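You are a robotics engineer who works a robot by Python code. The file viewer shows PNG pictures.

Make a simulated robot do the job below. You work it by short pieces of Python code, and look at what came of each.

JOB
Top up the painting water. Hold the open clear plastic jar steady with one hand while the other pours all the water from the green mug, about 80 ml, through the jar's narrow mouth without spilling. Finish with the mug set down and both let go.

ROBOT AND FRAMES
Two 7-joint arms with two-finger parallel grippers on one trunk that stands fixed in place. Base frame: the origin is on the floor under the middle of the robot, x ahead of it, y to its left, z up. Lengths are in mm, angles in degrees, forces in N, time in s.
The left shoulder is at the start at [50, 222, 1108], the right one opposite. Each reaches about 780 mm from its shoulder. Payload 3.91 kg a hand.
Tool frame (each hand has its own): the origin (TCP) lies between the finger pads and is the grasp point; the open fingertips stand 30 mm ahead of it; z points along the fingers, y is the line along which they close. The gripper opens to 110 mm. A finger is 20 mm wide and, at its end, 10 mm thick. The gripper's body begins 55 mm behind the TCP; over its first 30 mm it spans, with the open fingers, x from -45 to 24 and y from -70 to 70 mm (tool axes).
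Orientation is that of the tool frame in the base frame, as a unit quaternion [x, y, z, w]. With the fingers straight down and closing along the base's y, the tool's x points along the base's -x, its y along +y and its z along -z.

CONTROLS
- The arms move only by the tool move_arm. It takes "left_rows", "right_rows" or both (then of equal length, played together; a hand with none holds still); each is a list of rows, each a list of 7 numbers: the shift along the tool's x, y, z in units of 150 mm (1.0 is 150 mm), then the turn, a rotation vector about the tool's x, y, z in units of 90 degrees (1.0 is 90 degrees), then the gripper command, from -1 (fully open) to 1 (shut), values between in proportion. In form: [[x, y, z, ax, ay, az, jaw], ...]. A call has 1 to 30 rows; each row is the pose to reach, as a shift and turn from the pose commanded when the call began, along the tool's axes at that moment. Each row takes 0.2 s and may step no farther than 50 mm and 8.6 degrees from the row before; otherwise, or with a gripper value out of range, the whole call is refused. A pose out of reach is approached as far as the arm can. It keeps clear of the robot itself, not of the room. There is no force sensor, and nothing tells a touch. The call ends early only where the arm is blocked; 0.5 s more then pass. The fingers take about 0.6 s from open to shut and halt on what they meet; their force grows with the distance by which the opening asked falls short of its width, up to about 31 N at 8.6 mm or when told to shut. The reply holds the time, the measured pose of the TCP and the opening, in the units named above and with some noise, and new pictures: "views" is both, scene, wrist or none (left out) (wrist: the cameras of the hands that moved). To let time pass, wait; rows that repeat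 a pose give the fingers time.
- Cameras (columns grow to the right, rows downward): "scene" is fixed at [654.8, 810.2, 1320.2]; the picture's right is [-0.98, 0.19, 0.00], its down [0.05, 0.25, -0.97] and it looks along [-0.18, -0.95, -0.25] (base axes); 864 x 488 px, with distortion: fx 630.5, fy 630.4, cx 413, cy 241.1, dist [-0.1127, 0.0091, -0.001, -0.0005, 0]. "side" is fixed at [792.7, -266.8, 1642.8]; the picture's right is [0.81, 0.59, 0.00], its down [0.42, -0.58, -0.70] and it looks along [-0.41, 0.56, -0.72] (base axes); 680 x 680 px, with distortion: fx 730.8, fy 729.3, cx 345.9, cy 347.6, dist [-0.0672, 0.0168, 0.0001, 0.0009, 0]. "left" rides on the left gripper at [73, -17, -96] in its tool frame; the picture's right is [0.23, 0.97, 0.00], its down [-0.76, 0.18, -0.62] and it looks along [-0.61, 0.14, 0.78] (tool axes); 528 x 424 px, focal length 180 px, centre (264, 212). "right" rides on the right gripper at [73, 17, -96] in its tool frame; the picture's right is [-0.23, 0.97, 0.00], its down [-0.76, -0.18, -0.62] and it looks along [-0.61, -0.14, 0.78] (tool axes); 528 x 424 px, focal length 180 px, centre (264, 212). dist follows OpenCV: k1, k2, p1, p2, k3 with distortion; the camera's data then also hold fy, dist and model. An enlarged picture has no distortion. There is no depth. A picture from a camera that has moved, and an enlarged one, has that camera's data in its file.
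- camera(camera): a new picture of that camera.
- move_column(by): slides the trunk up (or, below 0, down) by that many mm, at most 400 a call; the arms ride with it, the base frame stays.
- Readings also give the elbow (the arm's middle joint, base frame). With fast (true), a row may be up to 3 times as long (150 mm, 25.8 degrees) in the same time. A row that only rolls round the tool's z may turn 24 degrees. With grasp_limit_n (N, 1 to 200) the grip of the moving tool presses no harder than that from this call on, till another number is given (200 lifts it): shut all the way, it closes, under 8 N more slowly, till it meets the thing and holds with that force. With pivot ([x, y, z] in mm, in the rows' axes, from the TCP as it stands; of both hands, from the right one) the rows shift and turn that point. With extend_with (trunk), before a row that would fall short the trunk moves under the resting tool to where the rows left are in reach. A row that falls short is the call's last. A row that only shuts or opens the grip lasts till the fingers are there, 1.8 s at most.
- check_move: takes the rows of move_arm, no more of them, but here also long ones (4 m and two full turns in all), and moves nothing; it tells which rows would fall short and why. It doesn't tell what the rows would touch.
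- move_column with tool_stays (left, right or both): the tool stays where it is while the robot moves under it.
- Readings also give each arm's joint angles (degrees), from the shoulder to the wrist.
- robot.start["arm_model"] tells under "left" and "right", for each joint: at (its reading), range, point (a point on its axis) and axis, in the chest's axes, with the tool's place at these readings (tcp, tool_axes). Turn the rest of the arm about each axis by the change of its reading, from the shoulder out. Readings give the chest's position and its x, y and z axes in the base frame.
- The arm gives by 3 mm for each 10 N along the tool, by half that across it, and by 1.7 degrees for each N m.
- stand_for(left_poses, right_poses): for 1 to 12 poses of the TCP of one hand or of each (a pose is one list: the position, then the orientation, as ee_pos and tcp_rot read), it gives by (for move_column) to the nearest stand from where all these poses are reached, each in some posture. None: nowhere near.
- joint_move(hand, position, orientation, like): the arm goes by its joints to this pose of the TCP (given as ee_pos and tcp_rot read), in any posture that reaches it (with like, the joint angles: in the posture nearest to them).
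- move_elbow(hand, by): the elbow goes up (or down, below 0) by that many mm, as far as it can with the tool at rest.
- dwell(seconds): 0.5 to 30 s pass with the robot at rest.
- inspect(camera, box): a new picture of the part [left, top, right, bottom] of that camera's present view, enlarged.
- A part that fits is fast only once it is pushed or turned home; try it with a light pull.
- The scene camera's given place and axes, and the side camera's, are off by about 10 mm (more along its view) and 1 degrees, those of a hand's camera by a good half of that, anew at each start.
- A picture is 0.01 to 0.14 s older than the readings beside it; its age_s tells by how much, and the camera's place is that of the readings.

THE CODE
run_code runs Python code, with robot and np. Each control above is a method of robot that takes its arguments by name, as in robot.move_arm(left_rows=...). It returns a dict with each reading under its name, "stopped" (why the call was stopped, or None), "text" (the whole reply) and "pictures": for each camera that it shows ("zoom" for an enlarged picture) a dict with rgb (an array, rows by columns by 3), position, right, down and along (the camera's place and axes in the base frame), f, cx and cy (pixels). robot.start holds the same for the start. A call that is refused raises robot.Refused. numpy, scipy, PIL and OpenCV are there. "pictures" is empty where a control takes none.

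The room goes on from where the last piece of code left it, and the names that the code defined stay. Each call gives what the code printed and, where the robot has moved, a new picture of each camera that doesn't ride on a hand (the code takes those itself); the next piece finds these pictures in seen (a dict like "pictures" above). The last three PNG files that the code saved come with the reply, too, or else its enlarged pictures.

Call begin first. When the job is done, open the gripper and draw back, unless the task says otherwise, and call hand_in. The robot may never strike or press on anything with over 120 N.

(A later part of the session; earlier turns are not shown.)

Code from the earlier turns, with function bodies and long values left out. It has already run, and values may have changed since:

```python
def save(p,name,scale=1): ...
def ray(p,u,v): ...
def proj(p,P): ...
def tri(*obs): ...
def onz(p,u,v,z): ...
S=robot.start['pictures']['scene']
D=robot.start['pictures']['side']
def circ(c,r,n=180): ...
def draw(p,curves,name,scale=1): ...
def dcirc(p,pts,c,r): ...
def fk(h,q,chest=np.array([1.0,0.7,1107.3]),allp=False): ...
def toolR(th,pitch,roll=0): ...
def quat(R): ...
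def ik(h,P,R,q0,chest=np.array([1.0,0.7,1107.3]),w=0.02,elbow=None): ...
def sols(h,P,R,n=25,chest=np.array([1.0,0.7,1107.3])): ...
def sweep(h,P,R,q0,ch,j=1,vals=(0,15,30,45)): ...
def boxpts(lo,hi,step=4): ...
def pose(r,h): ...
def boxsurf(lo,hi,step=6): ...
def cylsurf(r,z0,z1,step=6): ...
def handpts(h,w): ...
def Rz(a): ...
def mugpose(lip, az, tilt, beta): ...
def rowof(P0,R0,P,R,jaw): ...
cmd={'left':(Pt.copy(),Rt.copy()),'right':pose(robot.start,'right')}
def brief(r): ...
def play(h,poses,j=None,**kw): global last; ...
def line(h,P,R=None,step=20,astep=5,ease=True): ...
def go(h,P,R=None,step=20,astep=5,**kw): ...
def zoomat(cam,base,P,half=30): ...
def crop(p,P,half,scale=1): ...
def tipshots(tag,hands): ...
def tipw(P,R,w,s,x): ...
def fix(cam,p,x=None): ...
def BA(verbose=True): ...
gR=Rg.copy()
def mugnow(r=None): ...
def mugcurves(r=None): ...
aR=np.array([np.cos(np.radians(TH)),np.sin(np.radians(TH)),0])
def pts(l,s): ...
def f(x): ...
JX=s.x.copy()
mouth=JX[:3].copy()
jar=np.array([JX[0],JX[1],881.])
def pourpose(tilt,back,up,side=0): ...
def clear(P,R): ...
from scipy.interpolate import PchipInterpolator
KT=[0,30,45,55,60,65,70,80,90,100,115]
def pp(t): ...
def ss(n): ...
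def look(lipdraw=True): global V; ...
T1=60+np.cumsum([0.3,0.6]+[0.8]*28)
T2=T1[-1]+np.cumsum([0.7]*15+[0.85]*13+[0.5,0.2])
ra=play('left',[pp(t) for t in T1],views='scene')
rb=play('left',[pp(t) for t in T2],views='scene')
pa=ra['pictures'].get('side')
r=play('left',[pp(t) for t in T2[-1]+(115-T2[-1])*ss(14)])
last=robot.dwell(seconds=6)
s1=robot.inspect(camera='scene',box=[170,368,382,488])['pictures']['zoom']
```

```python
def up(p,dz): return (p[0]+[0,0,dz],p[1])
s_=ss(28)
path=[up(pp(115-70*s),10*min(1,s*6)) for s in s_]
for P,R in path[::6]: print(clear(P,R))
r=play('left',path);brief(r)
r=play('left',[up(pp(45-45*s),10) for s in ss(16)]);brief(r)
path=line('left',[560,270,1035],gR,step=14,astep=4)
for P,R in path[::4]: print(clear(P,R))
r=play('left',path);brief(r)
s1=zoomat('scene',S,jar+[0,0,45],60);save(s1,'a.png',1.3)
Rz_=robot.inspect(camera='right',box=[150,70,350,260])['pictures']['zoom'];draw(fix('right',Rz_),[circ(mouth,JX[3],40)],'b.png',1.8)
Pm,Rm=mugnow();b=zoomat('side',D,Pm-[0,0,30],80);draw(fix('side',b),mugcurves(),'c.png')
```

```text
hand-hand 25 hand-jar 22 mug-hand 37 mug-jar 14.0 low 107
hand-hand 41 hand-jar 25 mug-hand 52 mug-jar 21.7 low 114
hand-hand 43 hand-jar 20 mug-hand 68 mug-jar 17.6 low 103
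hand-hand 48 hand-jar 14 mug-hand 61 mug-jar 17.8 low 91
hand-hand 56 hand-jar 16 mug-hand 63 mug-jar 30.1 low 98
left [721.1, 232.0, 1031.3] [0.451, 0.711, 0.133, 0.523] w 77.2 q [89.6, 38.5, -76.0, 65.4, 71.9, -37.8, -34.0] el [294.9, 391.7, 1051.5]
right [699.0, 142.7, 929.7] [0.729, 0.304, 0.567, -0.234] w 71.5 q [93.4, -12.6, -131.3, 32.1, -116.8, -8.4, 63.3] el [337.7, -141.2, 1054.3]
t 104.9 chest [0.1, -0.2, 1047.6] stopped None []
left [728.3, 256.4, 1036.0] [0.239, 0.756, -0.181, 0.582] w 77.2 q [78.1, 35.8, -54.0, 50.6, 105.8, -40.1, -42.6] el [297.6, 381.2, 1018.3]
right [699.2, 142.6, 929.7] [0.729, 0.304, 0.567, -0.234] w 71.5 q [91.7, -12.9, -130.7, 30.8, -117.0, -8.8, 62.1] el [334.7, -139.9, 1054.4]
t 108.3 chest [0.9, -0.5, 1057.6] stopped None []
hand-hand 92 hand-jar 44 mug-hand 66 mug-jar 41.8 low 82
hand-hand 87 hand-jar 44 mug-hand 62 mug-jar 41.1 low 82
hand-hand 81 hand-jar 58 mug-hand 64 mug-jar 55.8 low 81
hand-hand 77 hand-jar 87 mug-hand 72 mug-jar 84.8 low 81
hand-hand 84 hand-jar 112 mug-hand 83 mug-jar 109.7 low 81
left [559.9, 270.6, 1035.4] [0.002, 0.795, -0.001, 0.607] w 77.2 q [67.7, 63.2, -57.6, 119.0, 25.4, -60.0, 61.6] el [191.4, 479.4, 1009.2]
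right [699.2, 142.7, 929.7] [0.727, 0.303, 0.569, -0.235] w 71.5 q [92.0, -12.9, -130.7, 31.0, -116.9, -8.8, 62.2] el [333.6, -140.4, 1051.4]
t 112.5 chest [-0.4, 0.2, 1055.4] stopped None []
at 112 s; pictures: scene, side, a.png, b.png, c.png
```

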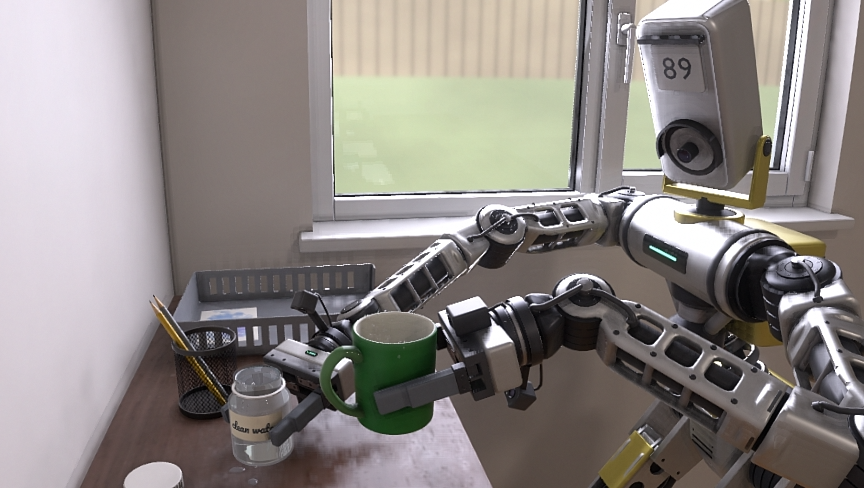

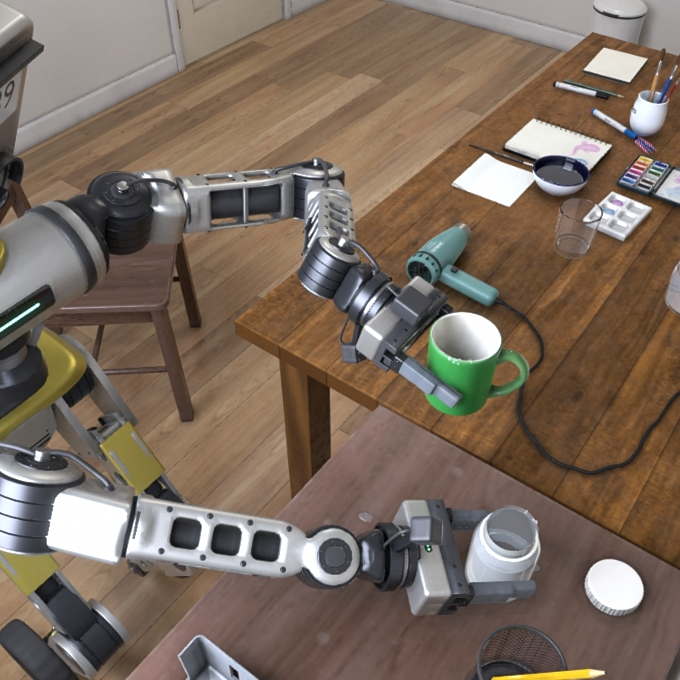

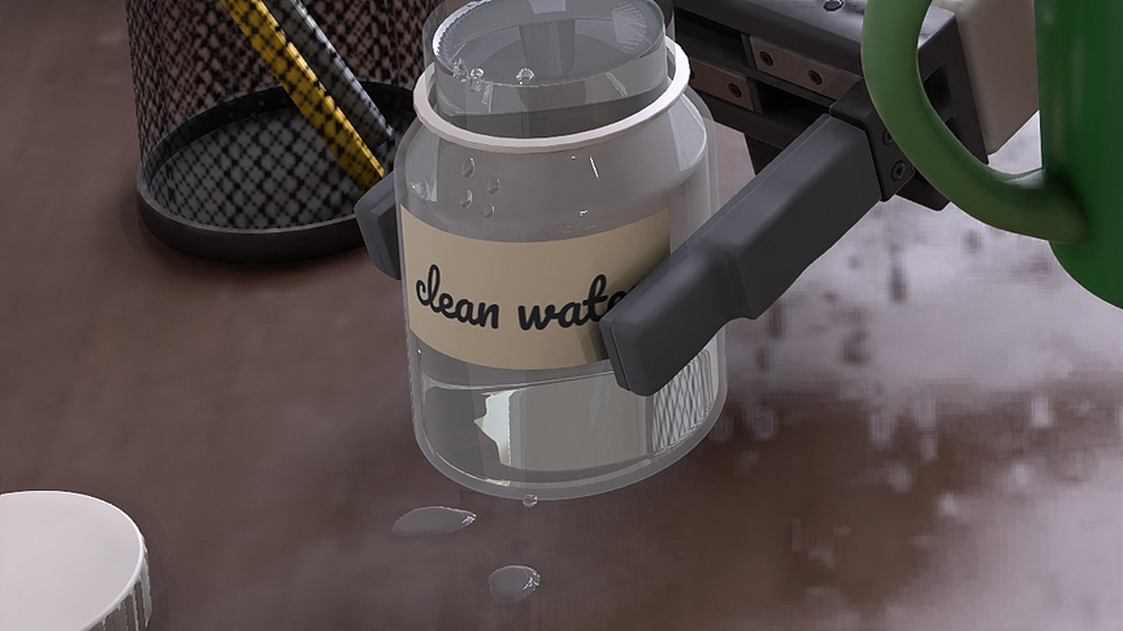

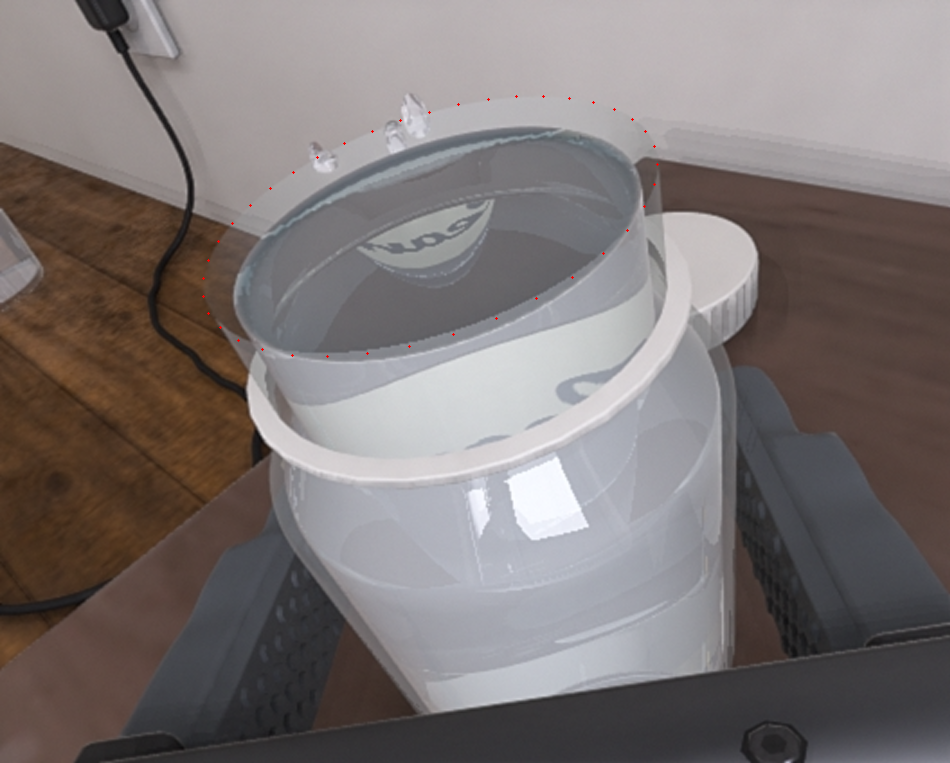

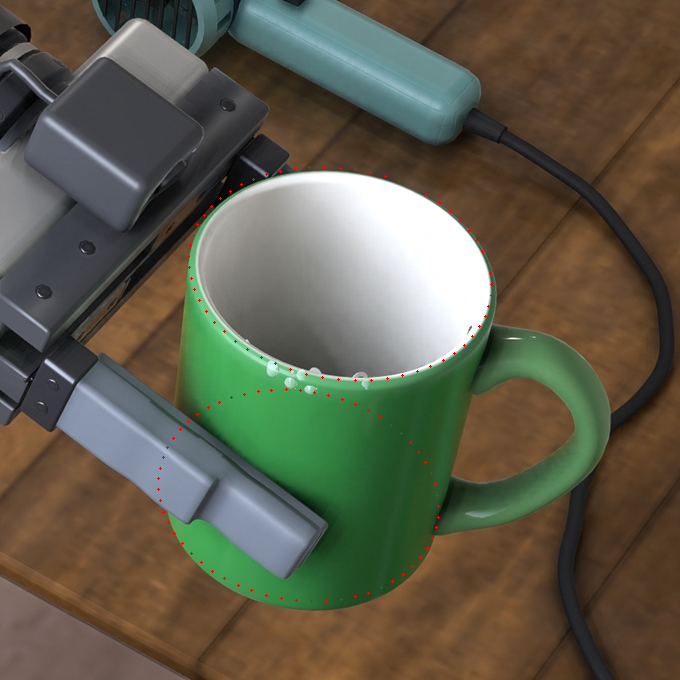

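```python
r=play('right',[cmd['right']]*3,j=1,grasp_limit_n=4);brief(r)
r=play('right',[cmd['right']]*3,j=1-2*77/110);brief(r)
r=play('right',[cmd['right']]*4,j=-1);brief(r)
print(r['right_grip_width'])
assert r['right_grip_width']>105
r=go('right',jar+[0,0,54]-32*aR,step=5);brief(r)
r=go('right',jar+[0,0,175]-48*aR,step=12);brief(r)
```

```text
left [561.0, 269.8, 1035.1] [-0.003, 0.792, 0.002, 0.61] w 77.2 q [67.4, 62.9, -57.6, 119.1, 24.2, -60.6, 62.4] el [193.3, 480.8, 1009.6]
right [699.2, 142.7, 929.7] [0.727, 0.303, 0.569, -0.235] w 71.6 q [92.0, -12.9, -130.9, 30.9, -116.9, -8.8, 62.4] el [333.6, -140.4, 1051.4]
t 113.2 chest [-0.5, 0.1, 1055.4] stopped None []
left [561.1, 270.0, 1035.0] [-0.003, 0.792, 0.001, 0.61] w 77.2 q [67.4, 62.9, -57.6, 119.1, 24.2, -60.5, 62.4] el [193.3, 480.8, 1009.6]
right [697.6, 143.5, 927.4] [0.728, 0.303, 0.568, -0.235] w 77.7 q [91.9, -12.7, -130.1, 31.3, -116.8, -8.5, 61.5] el [337.3, -143.0, 1053.1]
t 114.2 chest [-0.4, 0.2, 1055.4] stopped None []
left [561.1, 270.0, 1035.0] [-0.003, 0.792, 0.001, 0.61] w 77.2 q [67.4, 62.9, -57.6, 119.1, 24.2, -60.5, 62.4] el [193.3, 480.8, 1009.6]
right [699.0, 143.6, 930.2] [0.728, 0.304, 0.568, -0.236] w 110.0 q [92.1, -12.8, -130.5, 31.3, -116.8, -8.6, 62.0] el [337.3, -143.0, 1053.1]
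t 115.4 chest [-0.4, 0.2, 1055.4] stopped None []
110.0
left [561.1, 270.0, 1035.0] [-0.003, 0.792, 0.002, 0.61] w 77.2 q [67.4, 62.9, -57.6, 119.1, 24.2, -60.5, 62.4] el [193.3, 480.8, 1009.6]
right [682.5, 126.8, 934.7] [0.728, 0.304, 0.568, -0.236] w 110.0 q [87.4, -0.9, -103.6, 46.8, -123.1, 3.3, 41.0] el [348.4, -198.6, 1039.3]
t 117.2 chest [-0.4, 0.1, 1055.4] stopped None []
left [561.1, 270.0, 1035.0] [-0.003, 0.792, 0.001, 0.61] w 77.2 q [67.4, 62.9, -57.5, 119.1, 24.2, -60.5, 62.4] el [193.3, 480.8, 1009.6]
right [671.6, 115.5, 1056.3] [0.728, 0.304, 0.568, -0.236] w 110.0 q [105.5, 3.2, -110.2, 56.4, -94.0, 8.3, 28.2] el [337.8, -218.7, 1129.5]
t 120.7 chest [-0.4, 0.2, 1055.4] stopped None []
at 121 s; pictures: scene, side
```

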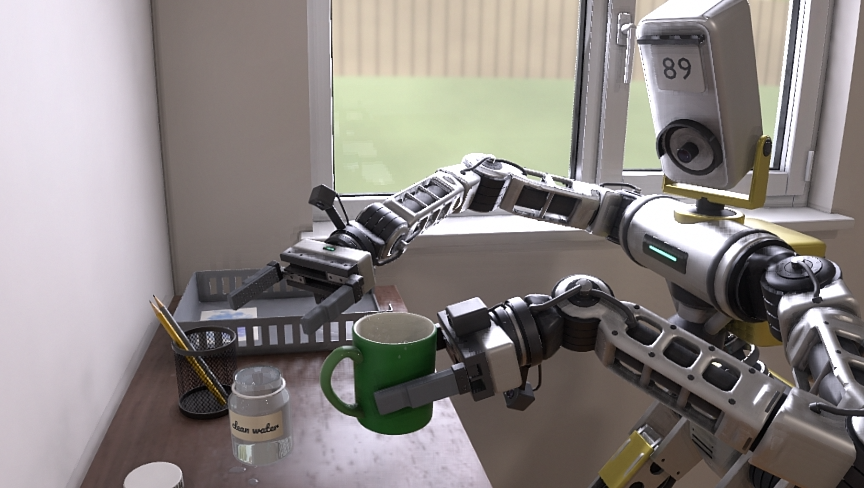

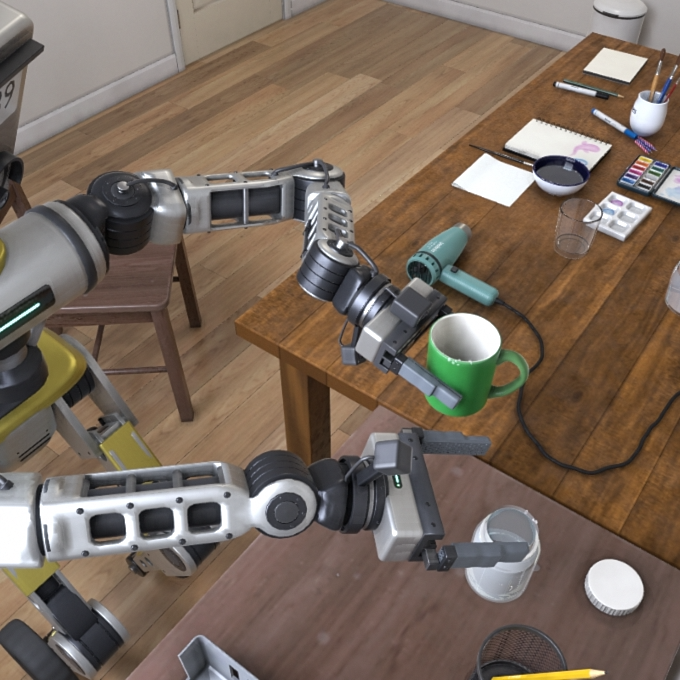

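```python
r=go('right',[560,-90,1190],step=22);brief(r)
r=robot.move_column(by=45,tool_stays='both');last=r;brief(r)
place=np.array([536.5,121,927.9])
r=go('left',place+[0,0,85],gR,step=16);brief(r)
r=go('left',place+[0,0,10],gR,step=9);brief(r)
Pm,Rm=mugnow();a=zoomat('scene',S,Pm-[30,0,50],70);draw(fix('scene',a),mugcurves(),'a.png',1.3)
La=robot.camera(camera='left')['pictures']['left'];save(La,'b.png',2)
```

```text
left [561.1, 270.0, 1035.0] [-0.003, 0.792, 0.001, 0.61] w 77.2 q [67.2, 62.9, -57.6, 119.2, 24.0, -60.4, 62.6] el [193.0, 481.5, 1007.6]
right [559.2, -90.3, 1190.4] [0.729, 0.303, 0.568, -0.235] w 110.0 q [124.2, 46.5, -102.1, 96.6, -76.5, 24.9, 11.2] el [235.2, -426.8, 1176.6]
t 124.8 chest [0.2, -0.1, 1057.0] stopped None []
left [561.8, 270.6, 1034.1] [-0.003, 0.792, 0.001, 0.61] w 77.2 q [62.2, 63.7, -60.9, 119.2, 15.8, -56.7, 68.5] el [188.1, 480.4, 1040.4]
right [559.7, -90.2, 1189.0] [0.729, 0.303, 0.568, -0.235] w 110.0 q [123.2, 47.9, -108.1, 101.0, -83.7, 18.1, 16.8] el [232.8, -432.0, 1214.4]
t 126.1 chest [-0.2, -0.4, 1100.7] stopped None []
left [537.6, 120.6, 1011.8] [-0.003, 0.792, 0.002, 0.61] w 77.2 q [61.3, 37.4, -67.0, 121.1, 0.4, -81.7, 72.0] el [270.8, 390.5, 991.9]
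right [559.6, -90.9, 1189.5] [0.728, 0.303, 0.568, -0.235] w 110.0 q [123.2, 47.9, -108.4, 101.2, -84.3, 17.7, 17.3] el [230.9, -428.9, 1212.7]
t 129.4 chest [0.1, 0.5, 1103.1] stopped None []
left [536.7, 122.3, 936.6] [-0.003, 0.792, 0.001, 0.61] w 77.2 q [52.9, 37.9, -72.1, 116.8, -11.2, -75.2, 78.7] el [248.0, 391.2, 958.9]
right [559.7, -91.0, 1189.4] [0.728, 0.302, 0.569, -0.234] w 110.0 q [123.2, 47.9, -108.4, 101.3, -84.4, 17.7, 17.4] el [231.9, -429.4, 1215.4]
t 132.3 chest [0.1, 0.6, 1103.5] stopped None []
at 132 s; pictures: scene, side, a.png, b.png
```

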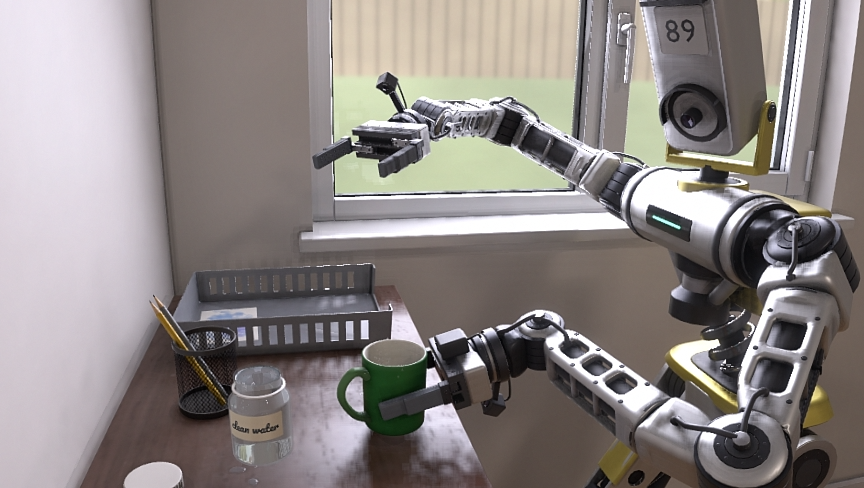

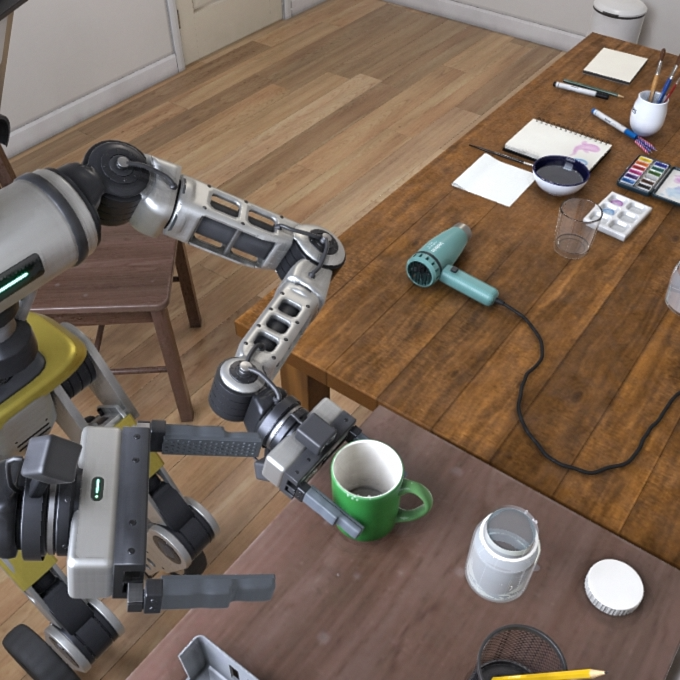

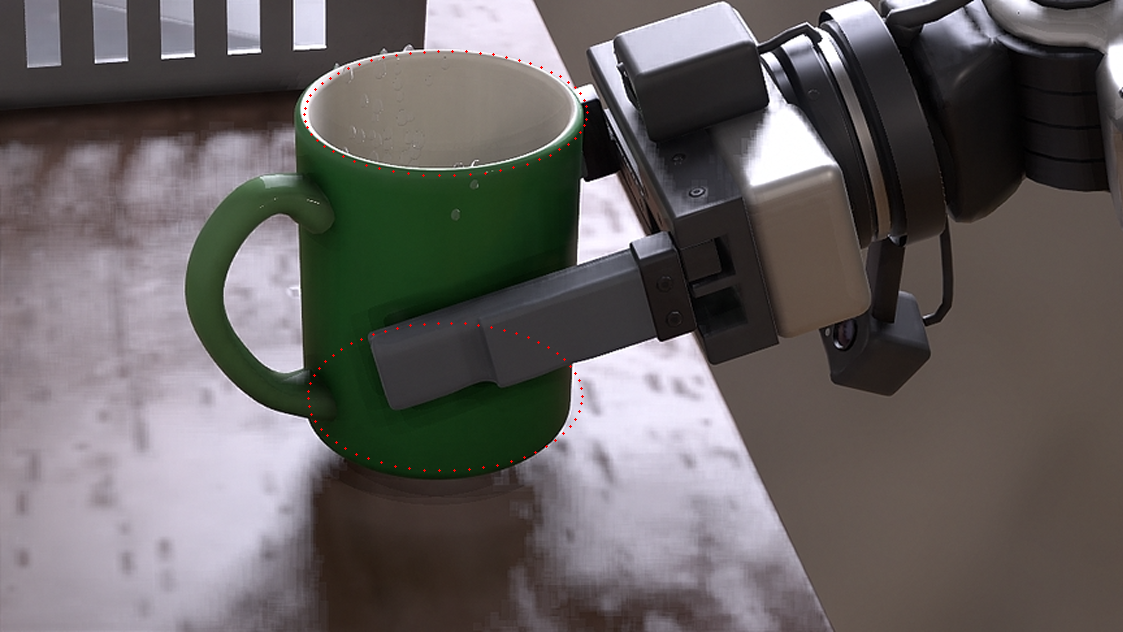

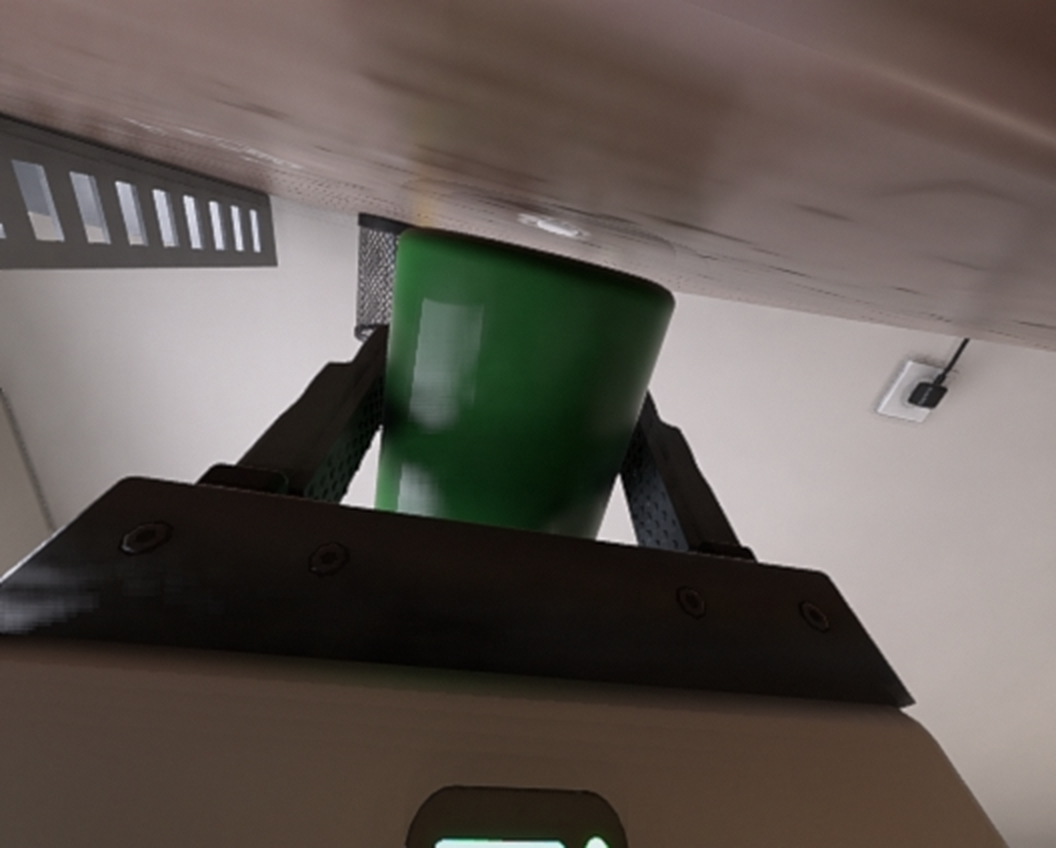

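```python
r=go('left',place+[0,0,0.3],gR,step=2);brief(r)
last=robot.dwell(seconds=0.6);brief(last)
La=robot.camera(camera='left')['pictures']['left'];save(La,'b.png',2)
```

```text
left [536.2, 122.4, 928.2] [-0.002, 0.792, 0.002, 0.611] w 77.2 q [53.5, 38.0, -73.9, 116.2, -11.9, -74.9, 80.4] el [253.7, 391.5, 963.0]
right [559.5, -91.0, 1189.5] [0.728, 0.304, 0.567, -0.236] w 110.0 q [123.2, 47.9, -108.2, 101.1, -83.9, 17.9, 17.0] el [231.6, -429.4, 1213.2]
t 134.4 chest [0.6, 0.1, 1101.8] stopped None []
left [536.2, 122.4, 928.2] [-0.002, 0.792, 0.001, 0.611] w 77.2 q [53.5, 38.0, -73.9, 116.2, -11.9, -74.9, 80.3] el [253.7, 391.5, 963.0]
right [559.4, -91.0, 1189.6] [0.728, 0.304, 0.568, -0.235] w 110.0 q [123.2, 47.9, -108.2, 101.1, -84.0, 17.9, 17.0] el [231.6, -429.4, 1213.2]
t 135.0 chest [0.6, 0.1, 1101.8] stopped None []
at 135 s; pictures: scene, side, b.png
```

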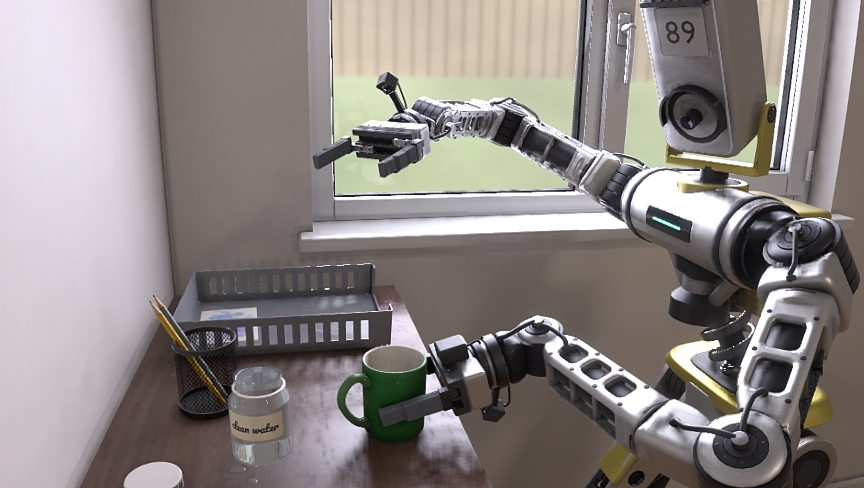

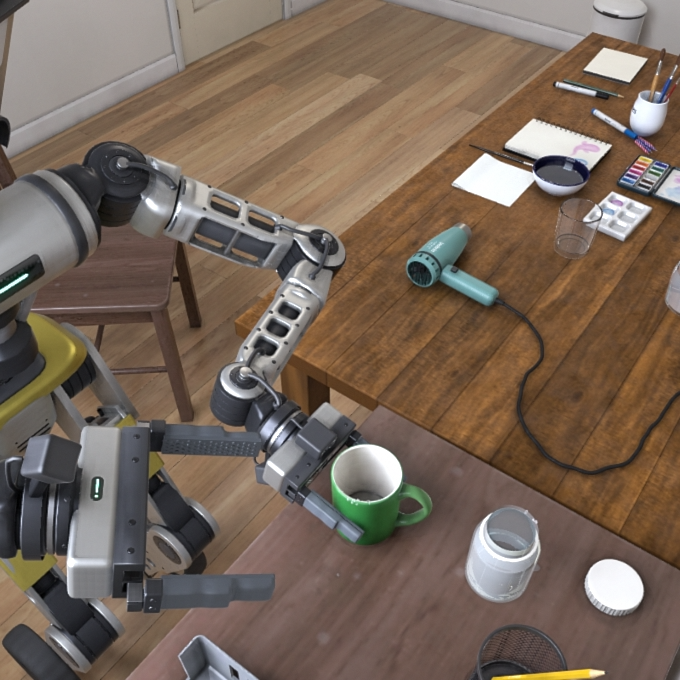

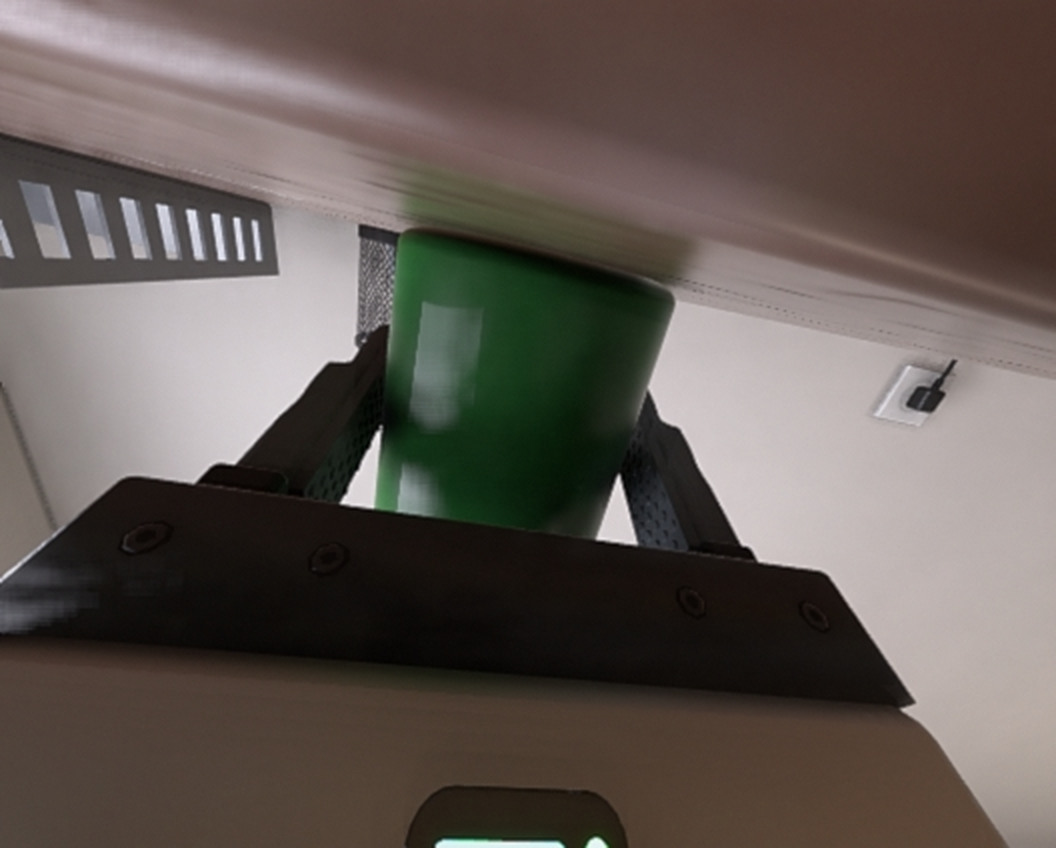

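```python
r=play('left',[cmd['left']]*3,j=1-2*84/110);brief(r)
r=play('left',[cmd['left']]*3,j=-1);brief(r)
assert r['left_grip_width']>105
r=go('left',[458,122,940],step=10);brief(r)
r=go('left',[462,180,1030],step=18);brief(r)
r=go('left',[500,330,1140],step=25);brief(r)
last=robot.dwell(seconds=2)
f1=robot.inspect(camera='scene',box=[120,290,470,488])['pictures']['zoom'];save(f1,'a.png',1.4)
f2=robot.inspect(camera='side',box=[310,390,660,680])['pictures']['zoom'];save(f2,'b.png',1.4)
f3=robot.inspect(camera='side',box=[315,430,440,555])['pictures']['zoom'];save(f3,'c.png')
```

```text
left [535.4, 121.2, 927.5] [-0.001, 0.794, 0.002, 0.608] w 84.5 q [53.6, 38.0, -73.9, 116.2, -11.3, -75.0, 80.0] el [251.7, 388.8, 962.6]
right [559.4, -91.0, 1189.6] [0.728, 0.304, 0.568, -0.235] w 110.0 q [123.2, 47.9, -108.2, 101.1, -84.0, 17.9, 17.0] el [231.6, -429.4, 1213.2]
t 135.9 chest [0.6, 0.1, 1101.8] stopped None []
left [535.4, 121.2, 927.5] [-0.001, 0.794, 0.002, 0.608] w 110.0 q [53.6, 38.0, -73.9, 116.1, -11.3, -75.0, 80.0] el [249.7, 391.7, 959.9]
right [559.4, -91.0, 1189.6] [0.728, 0.304, 0.568, -0.235] w 110.0 q [123.2, 47.9, -108.2, 101.1, -84.0, 17.9, 17.0] el [231.6, -429.4, 1213.2]
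t 136.9 chest [0.6, 0.1, 1101.8] stopped None []
left [458.7, 123.2, 938.9] [-0.001, 0.794, 0.001, 0.608] w 110.0 q [49.2, 41.5, -75.4, 132.7, -15.6, -87.5, 79.4] el [232.5, 406.5, 951.4]
right [559.4, -91.0, 1189.5] [0.728, 0.304, 0.568, -0.235] w 110.0 q [123.2, 47.9, -108.2, 101.2, -84.1, 17.9, 17.1] el [231.6, -429.4, 1213.2]
t 139.7 chest [0.6, 0.1, 1102.1] stopped None []
left [463.1, 180.5, 1031.0] [-0.001, 0.794, 0.002, 0.607] w 110.0 q [58.3, 54.0, -62.4, 140.8, 6.3, -85.5, 73.5] el [215.8, 449.7, 1012.7]
right [559.4, -91.0, 1189.5] [0.728, 0.304, 0.568, -0.235] w 110.0 q [123.2, 47.9, -108.3, 101.2, -84.3, 17.7, 17.3] el [230.6, -430.0, 1215.6]
t 141.8 chest [-0.2, 0.3, 1103.8] stopped None []
left [499.3, 330.8, 1139.8] [0.0, 0.793, 0.0, 0.61] w 110.0 q [66.3, 80.0, -45.4, 126.4, 43.1, -57.2, 54.5] el [116.4, 512.3, 1090.8]
right [559.4, -91.0, 1189.6] [0.728, 0.304, 0.568, -0.235] w 110.0 q [123.2, 47.9, -108.3, 101.2, -84.3, 17.7, 17.3] el [230.6, -430.0, 1215.6]
t 144.7 chest [-0.2, 0.3, 1103.8] stopped None []
at 147 s; pictures: scene, side, a.png, b.png, c.png
```

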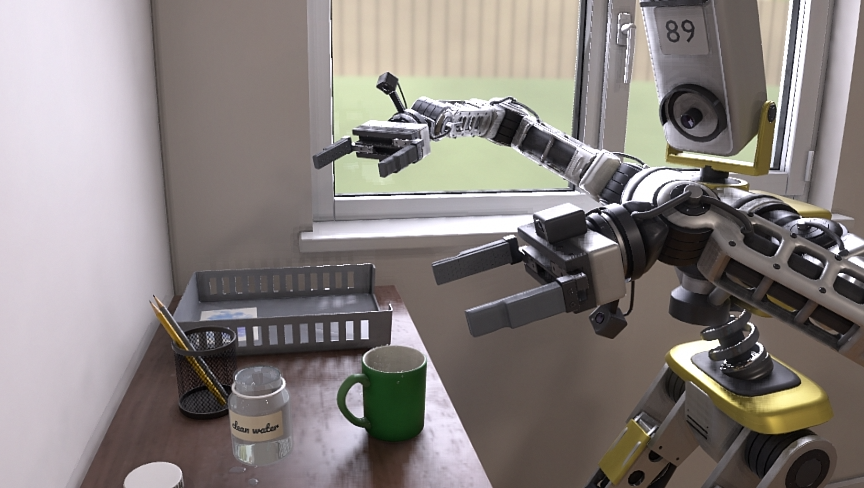

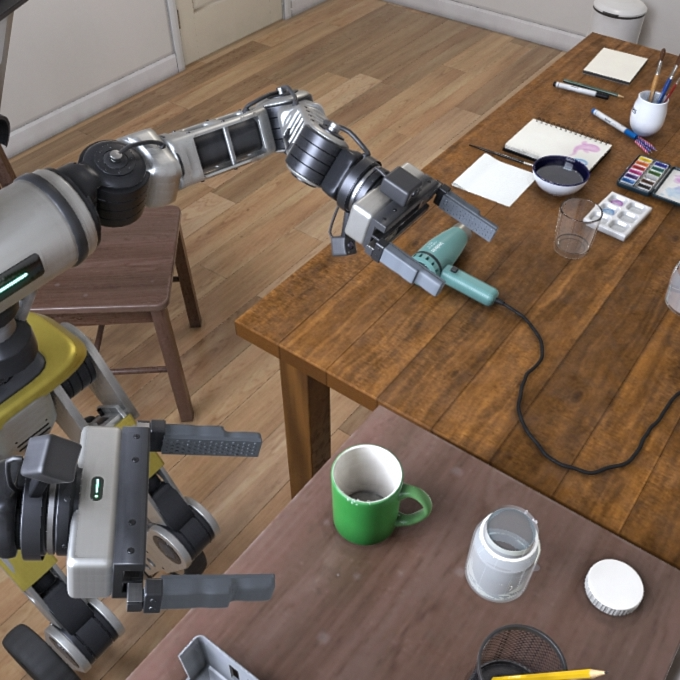

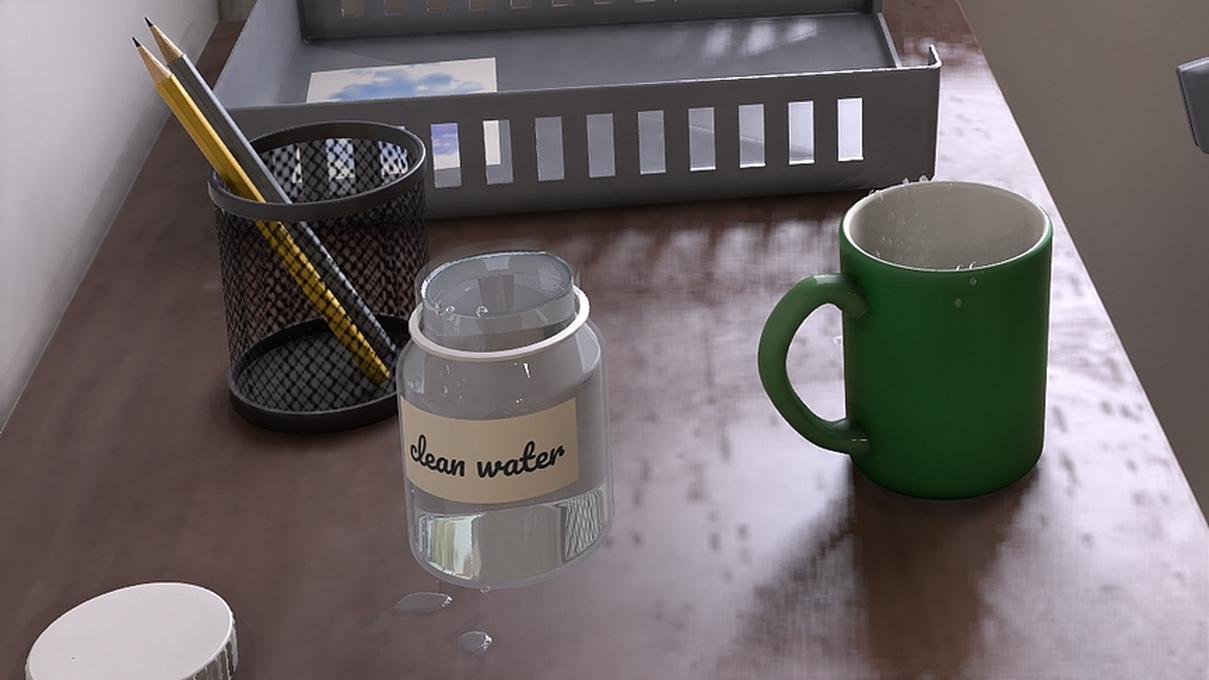

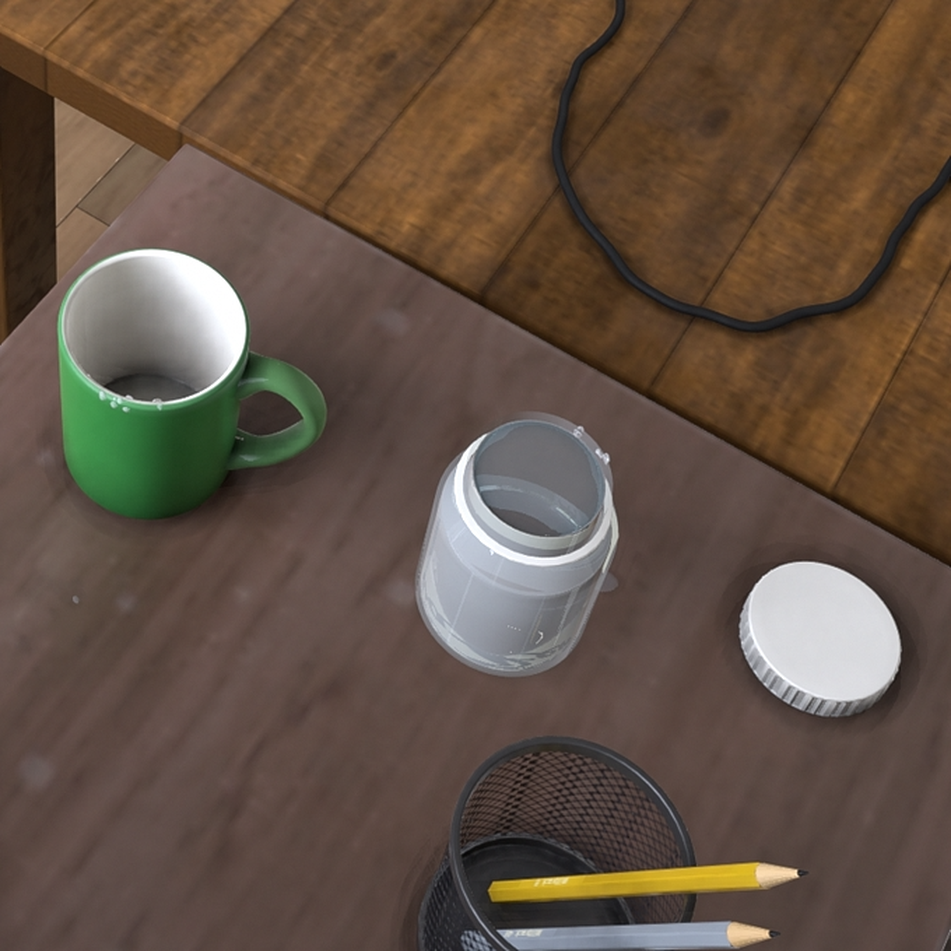

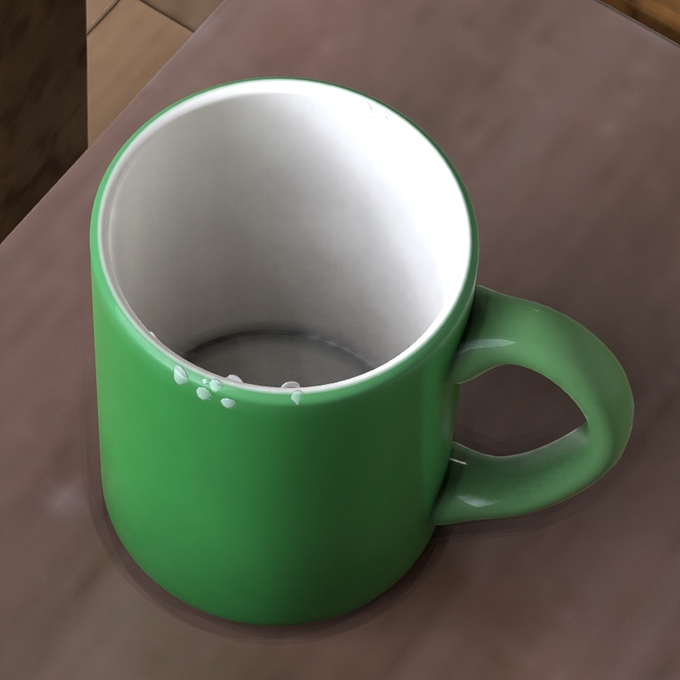

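Request:
hand_in()

```text
Handed in.
```

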